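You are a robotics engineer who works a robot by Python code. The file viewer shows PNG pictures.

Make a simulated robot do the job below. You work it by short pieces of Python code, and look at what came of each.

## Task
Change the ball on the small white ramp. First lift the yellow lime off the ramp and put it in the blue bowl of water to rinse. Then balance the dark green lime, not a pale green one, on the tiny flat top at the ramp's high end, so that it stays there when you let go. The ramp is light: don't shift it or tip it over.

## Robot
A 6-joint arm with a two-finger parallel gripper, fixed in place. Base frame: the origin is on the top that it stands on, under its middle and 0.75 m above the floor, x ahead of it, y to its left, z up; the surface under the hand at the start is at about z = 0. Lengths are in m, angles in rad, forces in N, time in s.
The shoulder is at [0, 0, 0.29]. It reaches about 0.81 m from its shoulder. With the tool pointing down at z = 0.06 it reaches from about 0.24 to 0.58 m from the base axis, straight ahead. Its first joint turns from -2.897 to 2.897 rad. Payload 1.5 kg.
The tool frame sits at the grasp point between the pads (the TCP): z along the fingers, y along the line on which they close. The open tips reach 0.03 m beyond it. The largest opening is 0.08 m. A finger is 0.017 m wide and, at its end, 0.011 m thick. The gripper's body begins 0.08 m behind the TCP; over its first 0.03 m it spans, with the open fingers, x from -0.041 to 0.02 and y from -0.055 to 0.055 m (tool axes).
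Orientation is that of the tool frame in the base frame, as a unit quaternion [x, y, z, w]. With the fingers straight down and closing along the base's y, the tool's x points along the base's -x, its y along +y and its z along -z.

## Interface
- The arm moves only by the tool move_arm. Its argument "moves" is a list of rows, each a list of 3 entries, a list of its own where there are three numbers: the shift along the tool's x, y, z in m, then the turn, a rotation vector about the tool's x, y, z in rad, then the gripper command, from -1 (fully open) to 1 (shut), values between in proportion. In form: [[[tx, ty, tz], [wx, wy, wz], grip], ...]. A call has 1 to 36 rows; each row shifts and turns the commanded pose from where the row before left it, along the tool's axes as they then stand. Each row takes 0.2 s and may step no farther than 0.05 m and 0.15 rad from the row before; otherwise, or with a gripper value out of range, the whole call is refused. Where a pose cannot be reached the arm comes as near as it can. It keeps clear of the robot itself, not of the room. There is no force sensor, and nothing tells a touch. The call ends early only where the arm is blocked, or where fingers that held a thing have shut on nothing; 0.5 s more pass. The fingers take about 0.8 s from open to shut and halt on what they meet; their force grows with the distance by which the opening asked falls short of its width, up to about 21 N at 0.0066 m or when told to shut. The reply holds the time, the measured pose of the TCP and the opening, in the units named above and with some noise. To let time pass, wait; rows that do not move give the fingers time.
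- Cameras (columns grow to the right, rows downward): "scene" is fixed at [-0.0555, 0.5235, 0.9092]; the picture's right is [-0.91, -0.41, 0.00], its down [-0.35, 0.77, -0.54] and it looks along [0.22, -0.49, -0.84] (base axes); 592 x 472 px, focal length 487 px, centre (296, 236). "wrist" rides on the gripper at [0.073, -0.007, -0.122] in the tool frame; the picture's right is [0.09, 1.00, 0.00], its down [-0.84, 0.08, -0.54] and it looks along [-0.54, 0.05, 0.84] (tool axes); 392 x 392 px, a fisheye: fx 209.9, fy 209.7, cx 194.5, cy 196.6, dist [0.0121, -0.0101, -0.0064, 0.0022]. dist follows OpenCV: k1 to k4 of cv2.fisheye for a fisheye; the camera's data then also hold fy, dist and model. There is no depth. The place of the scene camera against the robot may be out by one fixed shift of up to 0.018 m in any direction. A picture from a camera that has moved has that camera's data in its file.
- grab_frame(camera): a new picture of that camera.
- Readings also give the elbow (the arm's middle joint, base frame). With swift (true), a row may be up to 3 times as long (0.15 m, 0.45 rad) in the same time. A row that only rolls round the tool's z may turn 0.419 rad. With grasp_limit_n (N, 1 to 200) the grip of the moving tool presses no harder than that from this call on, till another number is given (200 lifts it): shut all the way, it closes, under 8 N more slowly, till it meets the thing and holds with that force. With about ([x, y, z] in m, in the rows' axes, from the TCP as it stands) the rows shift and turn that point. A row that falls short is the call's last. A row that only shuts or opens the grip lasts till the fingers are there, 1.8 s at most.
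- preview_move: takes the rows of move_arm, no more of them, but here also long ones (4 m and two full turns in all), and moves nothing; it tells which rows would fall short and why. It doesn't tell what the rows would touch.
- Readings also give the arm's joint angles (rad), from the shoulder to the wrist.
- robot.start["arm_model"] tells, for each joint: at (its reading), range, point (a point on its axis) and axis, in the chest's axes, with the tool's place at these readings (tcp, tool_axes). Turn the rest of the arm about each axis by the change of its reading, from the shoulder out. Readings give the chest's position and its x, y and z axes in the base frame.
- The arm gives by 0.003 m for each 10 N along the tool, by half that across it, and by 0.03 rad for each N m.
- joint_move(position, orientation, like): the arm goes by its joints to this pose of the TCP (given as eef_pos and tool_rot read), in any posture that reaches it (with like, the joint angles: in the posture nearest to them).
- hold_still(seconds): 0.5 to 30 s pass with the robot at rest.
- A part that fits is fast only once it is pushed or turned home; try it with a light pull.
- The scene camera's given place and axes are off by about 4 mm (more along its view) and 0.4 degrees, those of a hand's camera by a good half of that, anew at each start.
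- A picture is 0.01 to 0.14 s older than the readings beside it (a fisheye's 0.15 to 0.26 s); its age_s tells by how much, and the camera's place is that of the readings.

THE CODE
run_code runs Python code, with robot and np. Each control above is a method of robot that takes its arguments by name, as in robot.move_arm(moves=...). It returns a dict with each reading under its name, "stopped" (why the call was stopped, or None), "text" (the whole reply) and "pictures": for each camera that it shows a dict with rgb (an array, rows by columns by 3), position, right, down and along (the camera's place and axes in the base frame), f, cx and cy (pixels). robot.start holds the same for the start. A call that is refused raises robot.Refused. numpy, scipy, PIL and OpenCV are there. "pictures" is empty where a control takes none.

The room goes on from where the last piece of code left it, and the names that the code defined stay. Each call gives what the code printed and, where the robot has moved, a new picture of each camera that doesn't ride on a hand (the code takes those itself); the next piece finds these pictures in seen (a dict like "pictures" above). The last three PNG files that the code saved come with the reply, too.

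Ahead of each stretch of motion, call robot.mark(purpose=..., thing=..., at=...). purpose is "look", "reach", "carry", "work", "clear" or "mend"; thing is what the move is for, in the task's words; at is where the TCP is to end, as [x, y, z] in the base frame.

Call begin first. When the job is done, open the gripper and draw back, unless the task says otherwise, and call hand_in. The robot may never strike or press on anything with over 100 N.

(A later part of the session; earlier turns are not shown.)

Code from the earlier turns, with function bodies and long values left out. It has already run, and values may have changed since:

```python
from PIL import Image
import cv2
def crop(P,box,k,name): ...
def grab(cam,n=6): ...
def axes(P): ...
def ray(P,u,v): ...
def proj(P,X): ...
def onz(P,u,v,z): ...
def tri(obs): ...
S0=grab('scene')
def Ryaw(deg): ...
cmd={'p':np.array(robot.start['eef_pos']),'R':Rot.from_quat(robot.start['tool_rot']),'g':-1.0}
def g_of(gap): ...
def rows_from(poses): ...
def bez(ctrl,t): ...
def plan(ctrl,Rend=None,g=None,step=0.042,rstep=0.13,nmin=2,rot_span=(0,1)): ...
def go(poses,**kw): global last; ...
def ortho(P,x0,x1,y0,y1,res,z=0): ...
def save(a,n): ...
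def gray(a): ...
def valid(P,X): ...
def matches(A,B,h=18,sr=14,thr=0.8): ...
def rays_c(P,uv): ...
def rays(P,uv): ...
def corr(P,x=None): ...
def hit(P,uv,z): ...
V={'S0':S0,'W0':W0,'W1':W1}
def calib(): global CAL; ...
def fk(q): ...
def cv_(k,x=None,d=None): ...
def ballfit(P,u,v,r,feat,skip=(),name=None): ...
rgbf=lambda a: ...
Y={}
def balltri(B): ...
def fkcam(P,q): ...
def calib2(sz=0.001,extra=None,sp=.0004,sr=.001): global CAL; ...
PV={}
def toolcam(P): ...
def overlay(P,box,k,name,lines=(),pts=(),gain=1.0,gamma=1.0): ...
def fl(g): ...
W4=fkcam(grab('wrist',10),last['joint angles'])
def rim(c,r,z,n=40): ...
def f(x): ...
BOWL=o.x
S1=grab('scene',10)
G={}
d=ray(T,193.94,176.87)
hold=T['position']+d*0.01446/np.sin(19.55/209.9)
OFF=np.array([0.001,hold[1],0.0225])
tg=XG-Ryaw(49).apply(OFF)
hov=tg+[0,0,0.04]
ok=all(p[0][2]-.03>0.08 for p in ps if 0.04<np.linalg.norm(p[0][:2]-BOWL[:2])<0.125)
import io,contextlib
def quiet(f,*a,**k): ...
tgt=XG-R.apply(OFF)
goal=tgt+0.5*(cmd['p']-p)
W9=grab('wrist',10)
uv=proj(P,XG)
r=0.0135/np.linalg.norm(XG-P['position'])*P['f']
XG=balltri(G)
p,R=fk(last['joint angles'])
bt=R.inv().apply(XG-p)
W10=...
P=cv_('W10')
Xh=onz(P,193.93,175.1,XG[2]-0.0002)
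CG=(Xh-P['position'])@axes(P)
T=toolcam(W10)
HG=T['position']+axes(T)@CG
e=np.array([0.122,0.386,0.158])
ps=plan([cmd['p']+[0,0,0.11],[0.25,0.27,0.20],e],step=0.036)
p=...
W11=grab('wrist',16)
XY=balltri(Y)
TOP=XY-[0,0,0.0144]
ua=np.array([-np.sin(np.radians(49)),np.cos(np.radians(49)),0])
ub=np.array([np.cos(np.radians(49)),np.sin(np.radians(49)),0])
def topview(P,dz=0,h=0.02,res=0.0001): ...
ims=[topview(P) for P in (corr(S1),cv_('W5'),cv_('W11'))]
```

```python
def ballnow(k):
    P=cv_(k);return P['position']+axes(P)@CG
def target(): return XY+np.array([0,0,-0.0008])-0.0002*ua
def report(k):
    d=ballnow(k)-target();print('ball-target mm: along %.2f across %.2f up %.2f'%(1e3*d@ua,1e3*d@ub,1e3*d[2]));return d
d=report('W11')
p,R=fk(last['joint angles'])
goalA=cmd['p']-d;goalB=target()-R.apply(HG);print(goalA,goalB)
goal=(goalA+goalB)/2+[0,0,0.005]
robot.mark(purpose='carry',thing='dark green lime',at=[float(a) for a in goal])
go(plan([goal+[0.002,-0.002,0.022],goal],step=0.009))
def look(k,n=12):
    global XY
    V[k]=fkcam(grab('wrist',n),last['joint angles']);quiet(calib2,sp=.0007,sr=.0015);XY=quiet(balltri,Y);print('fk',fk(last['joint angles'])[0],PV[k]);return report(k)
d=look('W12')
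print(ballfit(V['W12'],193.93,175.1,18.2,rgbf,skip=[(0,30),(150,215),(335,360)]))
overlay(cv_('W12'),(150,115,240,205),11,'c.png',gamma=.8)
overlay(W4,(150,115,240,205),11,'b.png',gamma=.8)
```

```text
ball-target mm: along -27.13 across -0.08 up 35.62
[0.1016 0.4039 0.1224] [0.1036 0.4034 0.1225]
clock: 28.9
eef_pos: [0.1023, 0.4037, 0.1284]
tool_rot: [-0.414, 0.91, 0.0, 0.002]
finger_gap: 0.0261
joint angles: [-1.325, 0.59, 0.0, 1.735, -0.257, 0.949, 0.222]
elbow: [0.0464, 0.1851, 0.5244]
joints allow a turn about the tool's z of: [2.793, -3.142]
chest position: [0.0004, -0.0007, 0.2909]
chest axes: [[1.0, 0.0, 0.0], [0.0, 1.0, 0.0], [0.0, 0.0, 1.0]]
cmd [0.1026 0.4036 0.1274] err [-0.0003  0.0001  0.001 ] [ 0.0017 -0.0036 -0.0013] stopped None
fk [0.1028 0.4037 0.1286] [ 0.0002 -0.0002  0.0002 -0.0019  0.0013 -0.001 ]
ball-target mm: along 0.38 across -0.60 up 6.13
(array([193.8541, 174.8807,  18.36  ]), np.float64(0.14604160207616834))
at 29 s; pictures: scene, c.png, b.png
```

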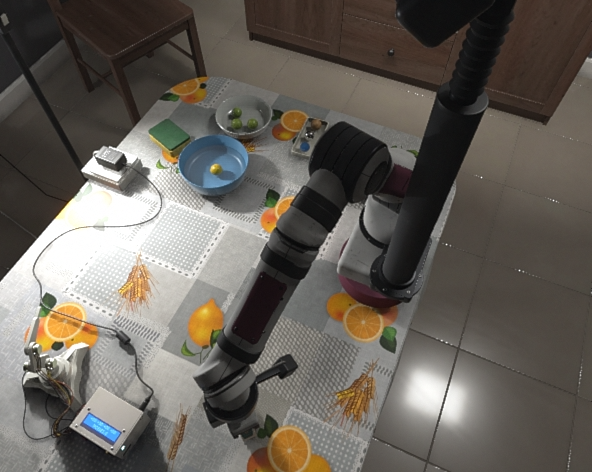

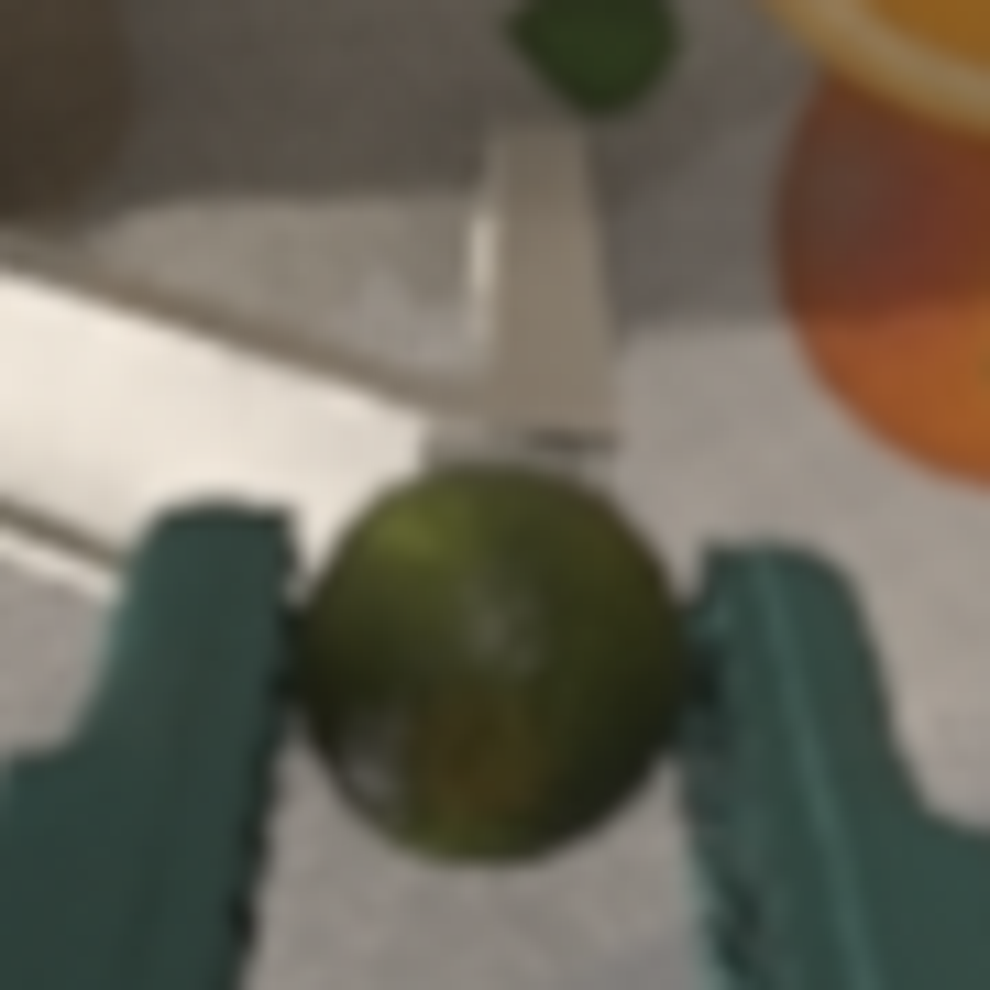

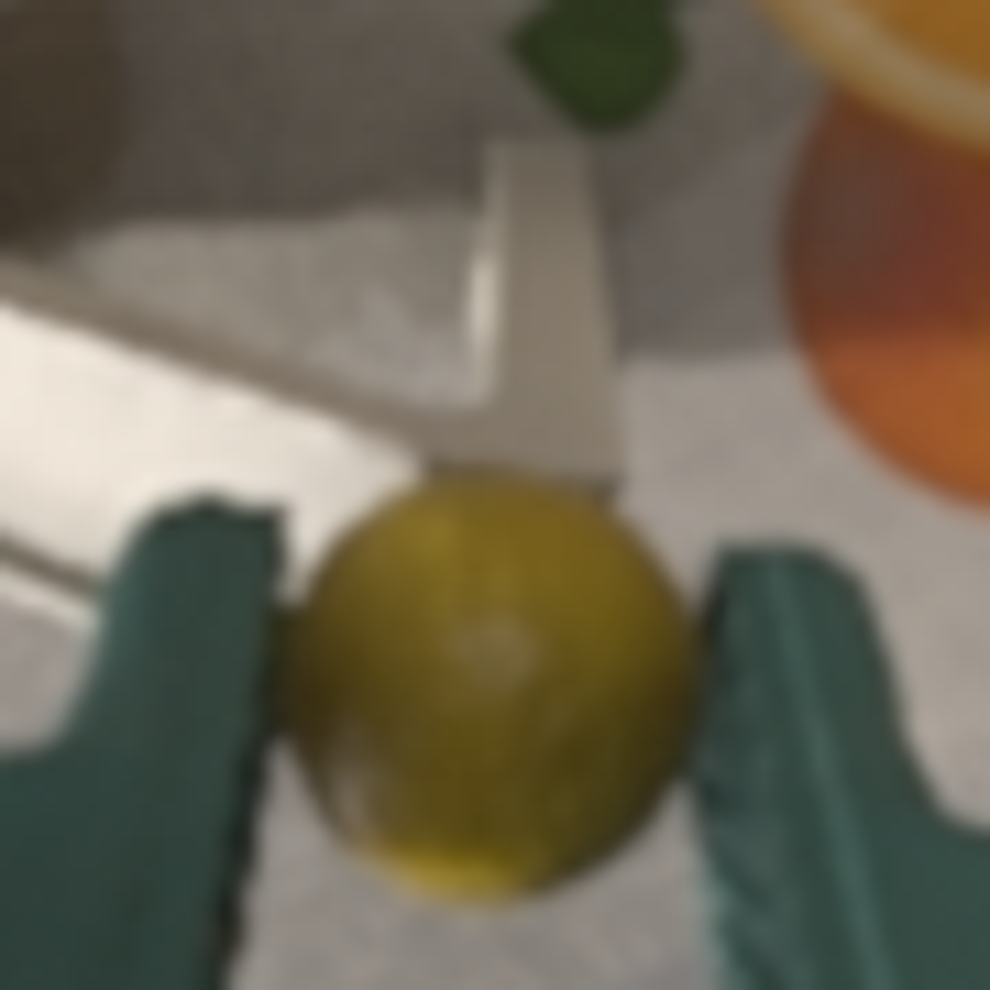

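```python
goal=cmd['p']-d+[0,0,0.0002]-0.0002*ua
robot.mark(purpose='carry',thing='dark green lime',at=[float(a) for a in goal])
go(plan([goal],step=0.002))
d=look('W13')
print(ballfit(V['W13'],193.93,175.1,18.2,rgbf,skip=[(0,30),(150,215),(335,360)]))
overlay(cv_('W13'),(150,115,240,205),11,'c.png',gamma=.8)
```

```text
clock: 30.1
eef_pos: [0.1041, 0.403, 0.1223]
tool_rot: [-0.414, 0.91, 0.0, 0.002]
finger_gap: 0.0261
joint angles: [-1.321, 0.6, 0.0, 1.74, -0.251, 0.932, 0.223]
elbow: [0.0467, 0.1867, 0.5213]
joints allow a turn about the tool's z of: [2.793, -3.142]
chest position: [0.0004, -0.0007, 0.2909]
chest axes: [[1.0, 0.0, 0.0], [0.0, 1.0, 0.0], [0.0, 0.0, 1.0]]
cmd [0.1034 0.4037 0.1215] err [ 0.0007 -0.0007  0.0008] [ 0.0017 -0.0036 -0.0013] stopped None
fk [0.1041 0.4029 0.1233] [-0.0001 -0.0002 -0.0003 -0.0004  0.0006 -0.0002]
ball-target mm: along -0.80 across -0.26 up 0.42
(array([193.9119, 174.8733,  18.3997]), np.float64(0.26518135157618533))
at 30 s; pictures: scene, c.png
```

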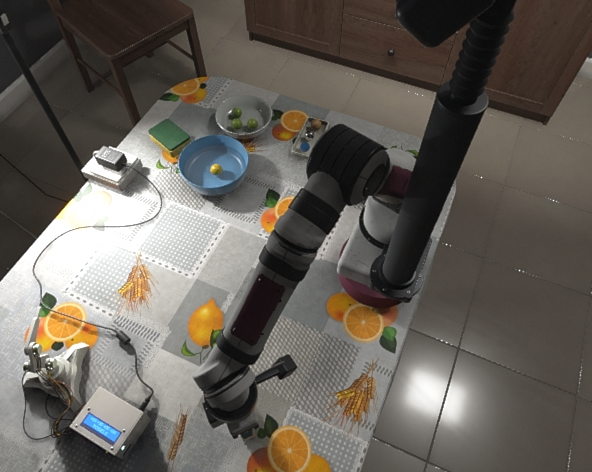

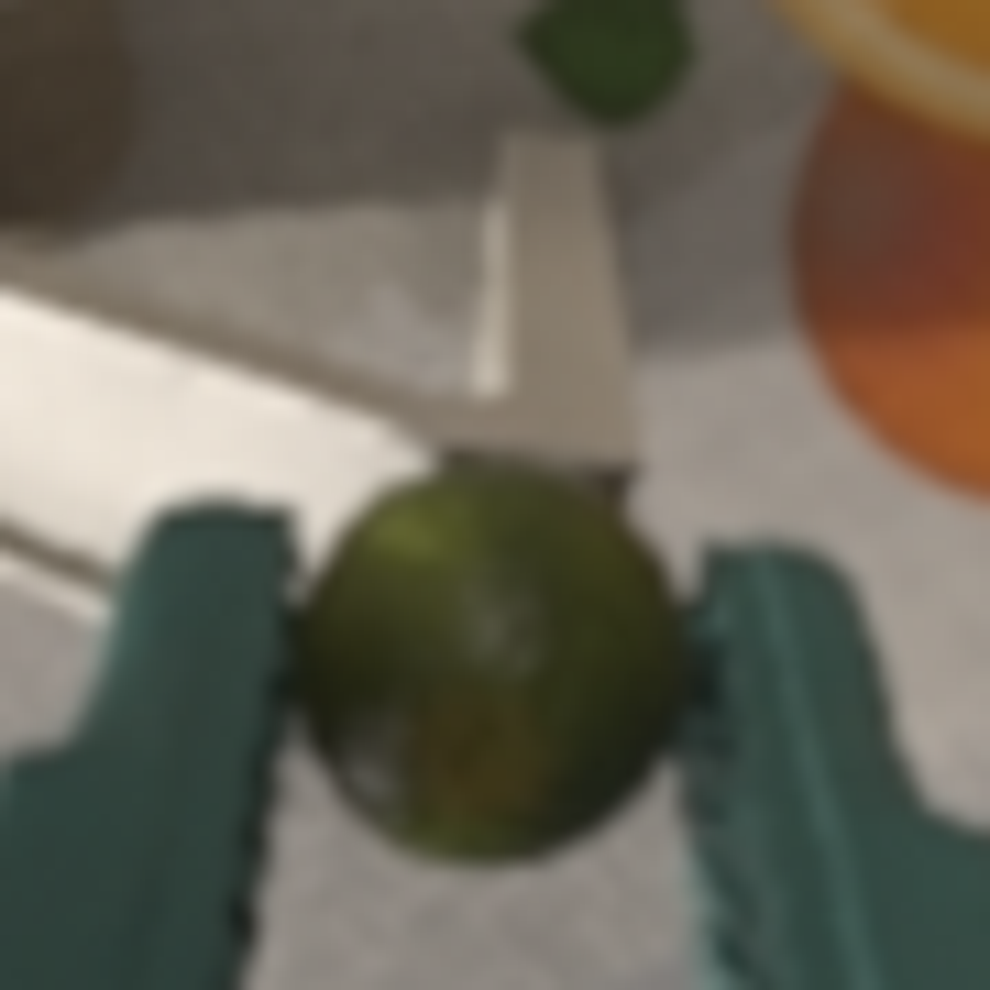

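```python
robot.mark(purpose='clear',thing='dark green lime',at=[float(a) for a in cmd['p']])
go([(cmd['p'],cmd['R'],g_of(0.0305))]*3)
d=look('W14')
b14=ballfit(V['W14'],193.93,175.1,18.2,rgbf,skip=[(0,20),(160,200),(340,360)],name='a.png');print(b14)
overlay(cv_('W14'),(150,115,240,205),11,'c.png',gamma=.8)
```

```text
clock: 31.0
eef_pos: [0.1042, 0.4036, 0.1213]
tool_rot: [-0.414, 0.91, 0.0, 0.002]
finger_gap: 0.0302
joint angles: [-1.319, 0.602, 0.0, 1.737, -0.251, 0.932, 0.222]
elbow: [0.0501, 0.1898, 0.5202]
joints allow a turn about the tool's z of: [2.793, -3.142]
chest position: [0.0004, -0.0007, 0.2909]
chest axes: [[1.0, 0.0, 0.0], [0.0, 1.0, 0.0], [0.0, 0.0, 1.0]]
cmd [0.1034 0.4037 0.1215] err [ 0.0008 -0.0001 -0.0002] [ 0.0017 -0.0036 -0.0013] stopped None
fk [0.1052 0.4035 0.1231] [-0.0002 -0.0002 -0.0006 -0.0011  0.0007  0.0005]
ball-target mm: along -1.03 across 0.64 up -0.13
(array([194.1536, 174.502 ,  18.5015]), np.float64(0.20586055991738084))
at 31 s; pictures: scene, a.png, c.png
```

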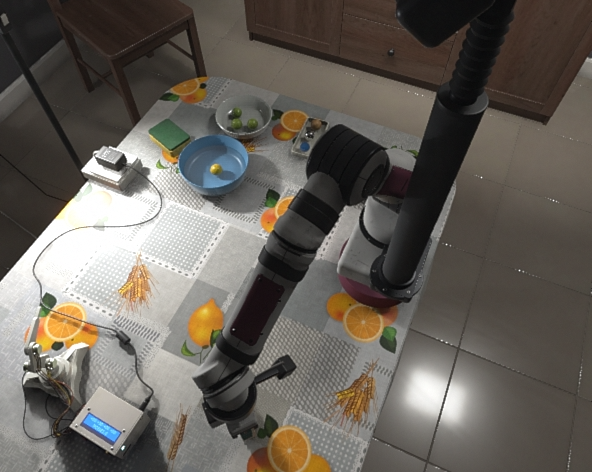

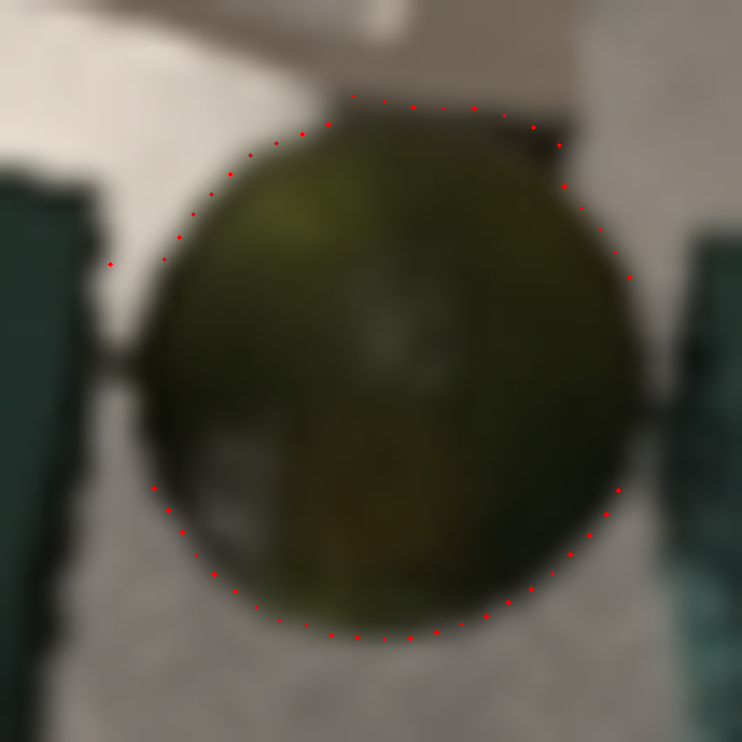

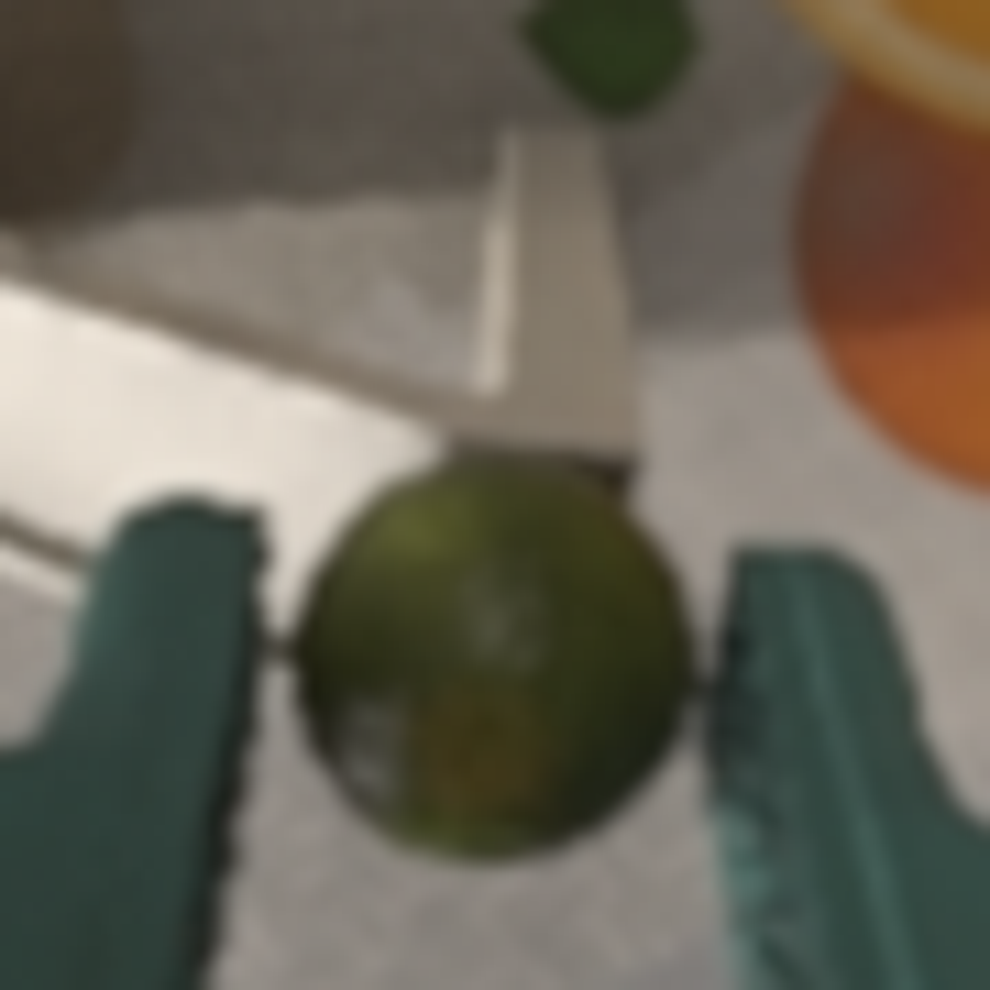

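```python
robot.mark(purpose='clear',thing='dark green lime',at=[float(a) for a in cmd['p']])
go([(cmd['p'],cmd['R'],g_of(g)) for g in (0.034,0.038,0.043,0.048)])
d=look('W15')
b15=ballfit(V['W15'],193.93,175.1,18.2,rgbf);print(b15)
overlay(cv_('W15'),(150,115,240,205),11,'c.png',gamma=.8)
```

```text
clock: 32.4
eef_pos: [0.1042, 0.4036, 0.1212]
tool_rot: [-0.414, 0.91, 0.0, 0.002]
finger_gap: 0.048
joint angles: [-1.319, 0.604, 0.0, 1.737, -0.251, 0.932, 0.222]
elbow: [0.0501, 0.1898, 0.5202]
joints allow a turn about the tool's z of: [2.793, -3.142]
chest position: [0.0004, -0.0007, 0.2909]
chest axes: [[1.0, 0.0, 0.0], [0.0, 1.0, 0.0], [0.0, 0.0, 1.0]]
cmd [0.1034 0.4037 0.1215] err [ 0.0008 -0.0001 -0.0003] [ 0.0017 -0.0036 -0.0013] stopped None
fk [0.1051 0.4032 0.1223] [-0.0002 -0.0001  0.      0.0008  0.0001  0.0005]
ball-target mm: along -1.04 across 0.66 up -0.26
(array([194.3713, 174.6648,  18.4595]), np.float64(0.1593562880556179))
at 32 s; pictures: scene, c.png
```

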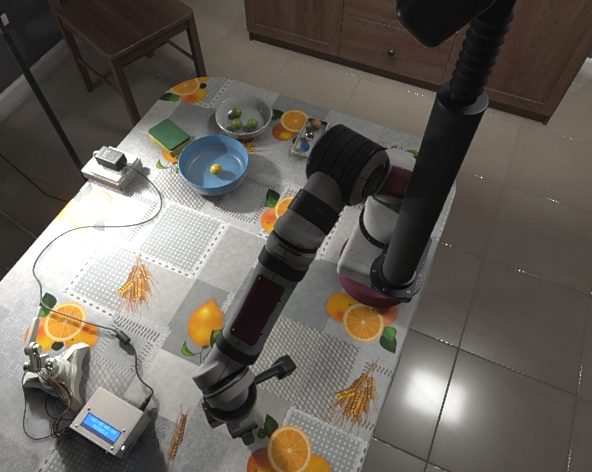

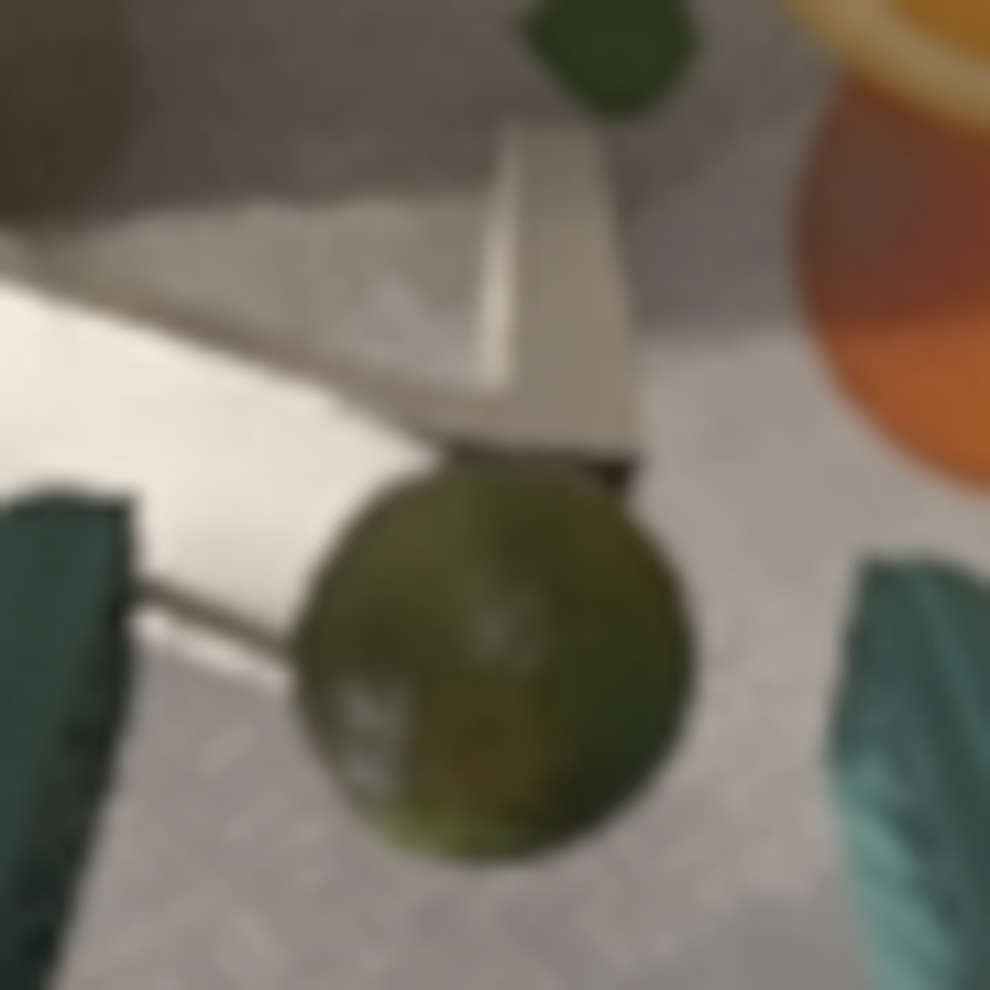

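```python
e=[0.145,0.365,0.26]
robot.mark(purpose='clear',thing='dark green lime',at=e)
go(plan([cmd['p']+[0,0,0.06],cmd['p']+[0,0,0.10],e],g=-1.0,step=0.025))
def green(k):
    V[k]=fkcam(grab('wrist',10),last['joint angles']);P=cv_(k);uv=proj(P,target());return ballfit(V[k],uv[0],uv[1],0.0135/np.linalg.norm(target()-P['position'])*210,rgbf)
g1=green('W16');Sa=grab('scene',8)
last=robot.hold_still(seconds=3)
g2=green('W17');Sb=grab('scene',8)
print(g1,g2,ballfit(Sa,242,421,8,rgbf),ballfit(Sb,242,421,8,rgbf),Y['S0'])
def cr(P,b,k): return np.array(Image.fromarray(np.asarray(P['rgb']).astype(np.uint8)).crop(b).resize(((b[2]-b[0])*k,(b[3]-b[1])*k),Image.BICUBIC))
save(np.hstack([cr(S0,(205,345,275,445),8),cr(Sb,(205,345,275,445),8)]),'a.png')
save(np.hstack([cr(S0,(140,80,340,270),3),cr(Sb,(140,80,340,270),3)]),'b.png')
crop(V['W17'],(0,0,392,392),3,'c.png')
```

```text
clock: 34.8
eef_pos: [0.1453, 0.3663, 0.2602]
tool_rot: [-0.415, 0.91, 0.002, 0.003]
finger_gap: 0.0799
joint angles: [-1.196, 0.319, 0.0, 1.649, -0.393, 1.381, -0.051]
elbow: [0.0451, 0.1118, 0.5654]
joints allow a turn about the tool's z of: [2.967, -2.967]
chest position: [0.0004, -0.0007, 0.2909]
chest axes: [[1.0, 0.0, 0.0], [0.0, 1.0, 0.0], [0.0, 0.0, 1.0]]
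cmd [0.145 0.365 0.26 ] err [0.0003 0.0013 0.0002] [ 0.0061 -0.0038  0.0005] stopped None
(array([234.1471, 133.3185,   9.6351]), np.float64(0.11987223905599623)) (array([234.4657, 133.8767,   9.5704]), np.float64(0.08851946075592884)) (array([242.325 , 420.8385,   7.8211]), np.float64(0.08999570444259547)) (array([242.3178, 420.8358,   7.8178]), np.float64(0.09866071426550466)) (array([242.4202, 421.2117,   8.3243]), np.float64(0.16424651534387602))
at 38 s; pictures: scene, a.png, b.png, c.png
```

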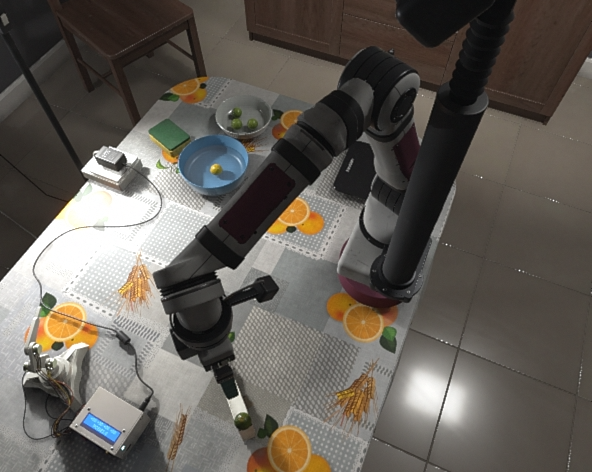

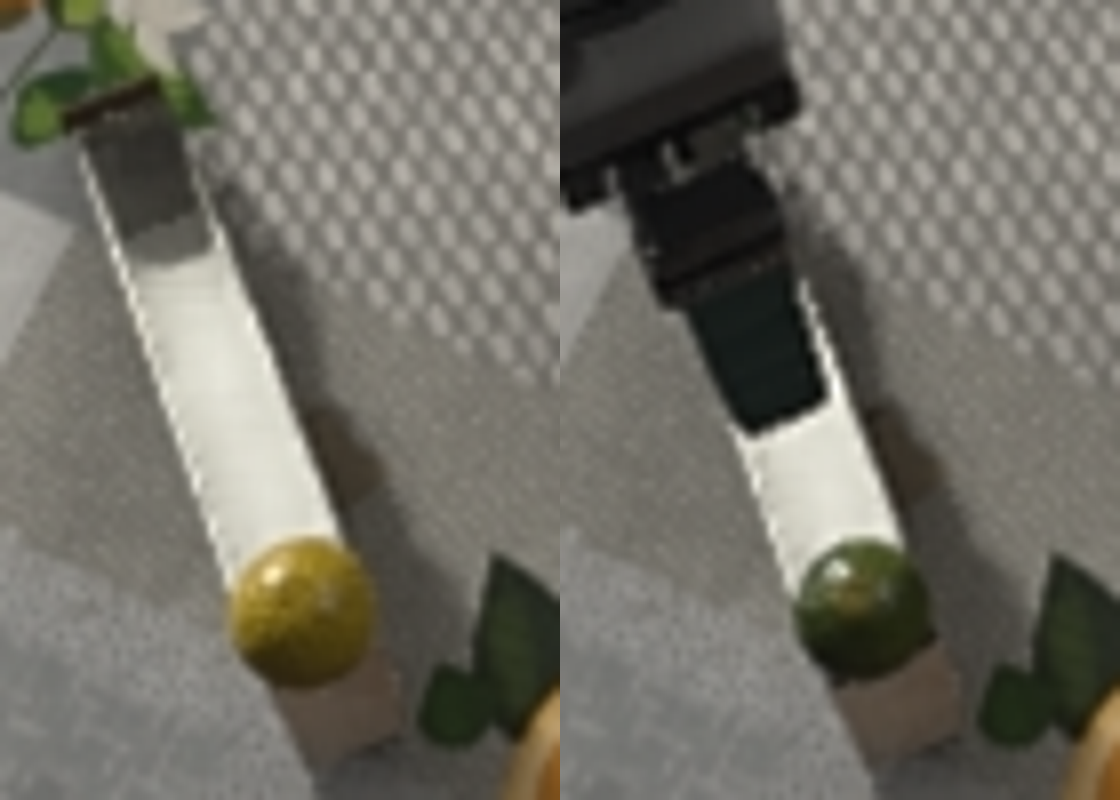

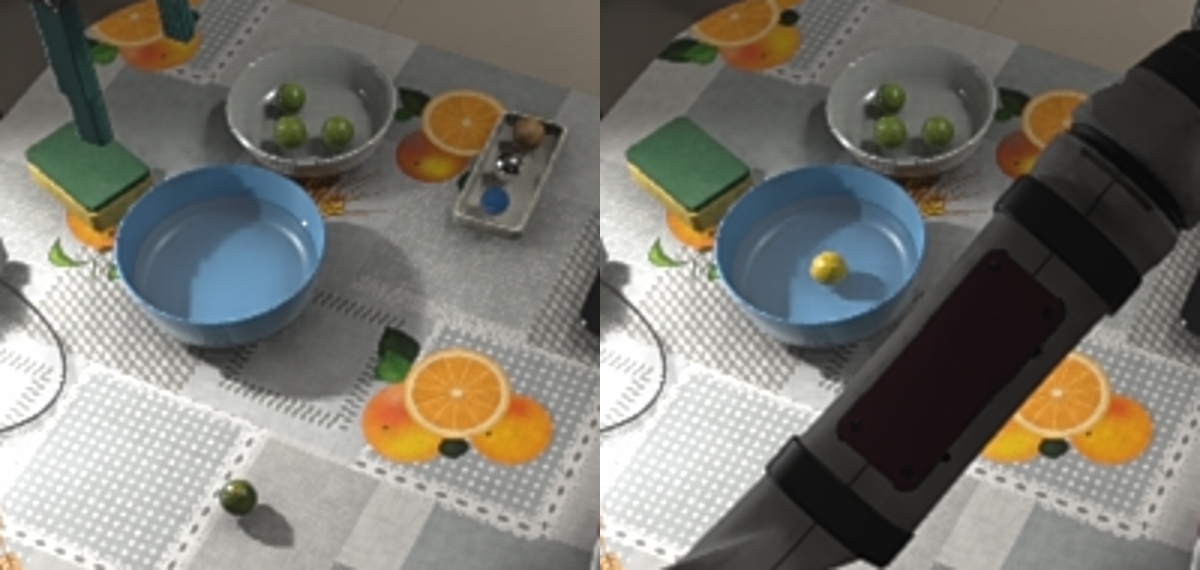

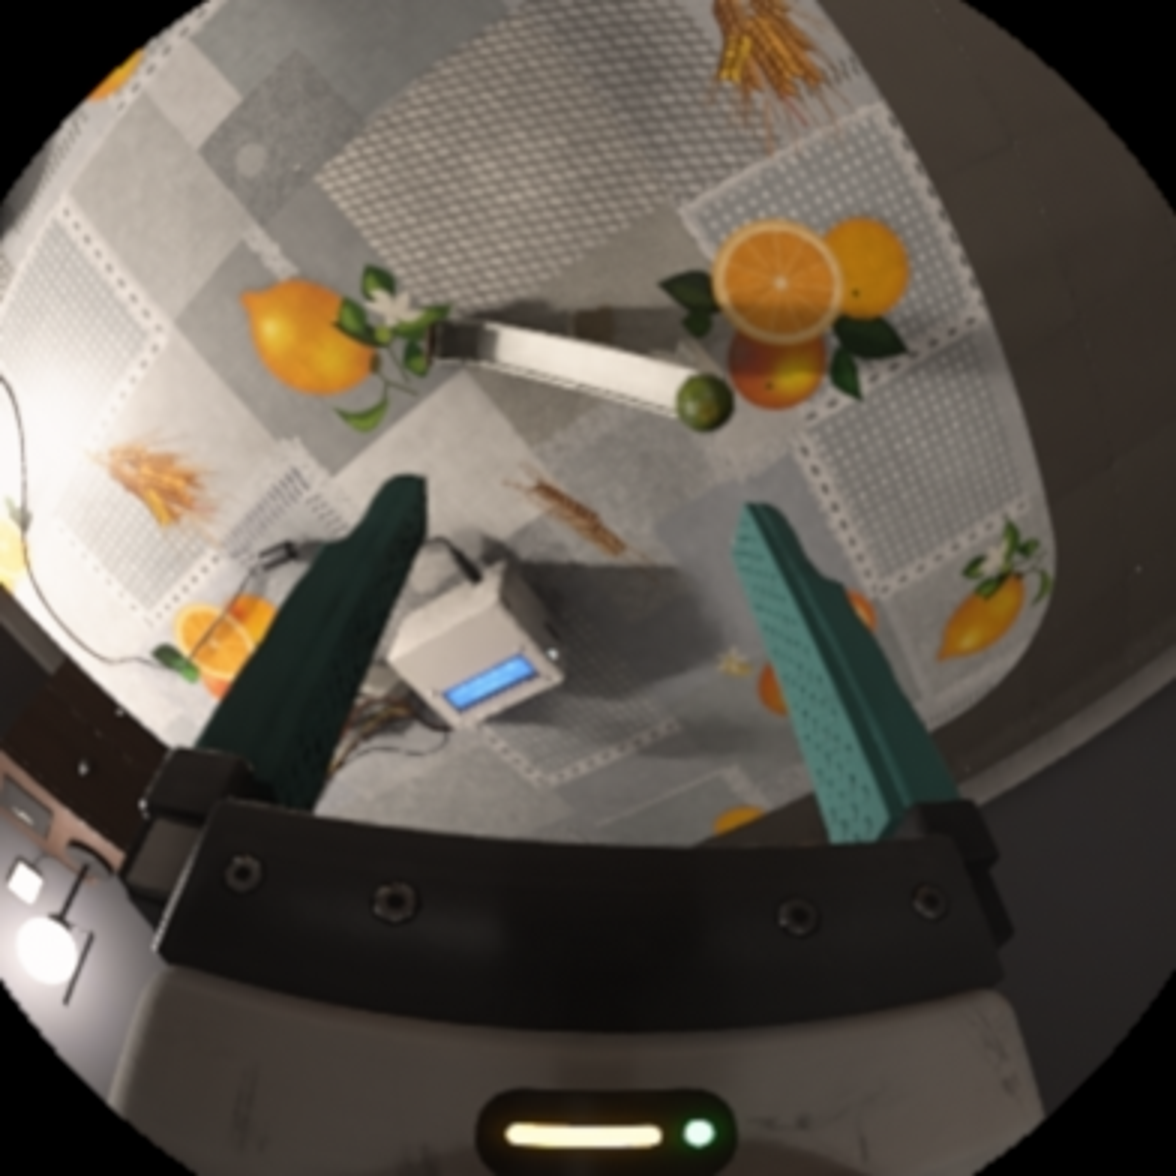

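Request:
hand_in()

```text
Handed in.
```

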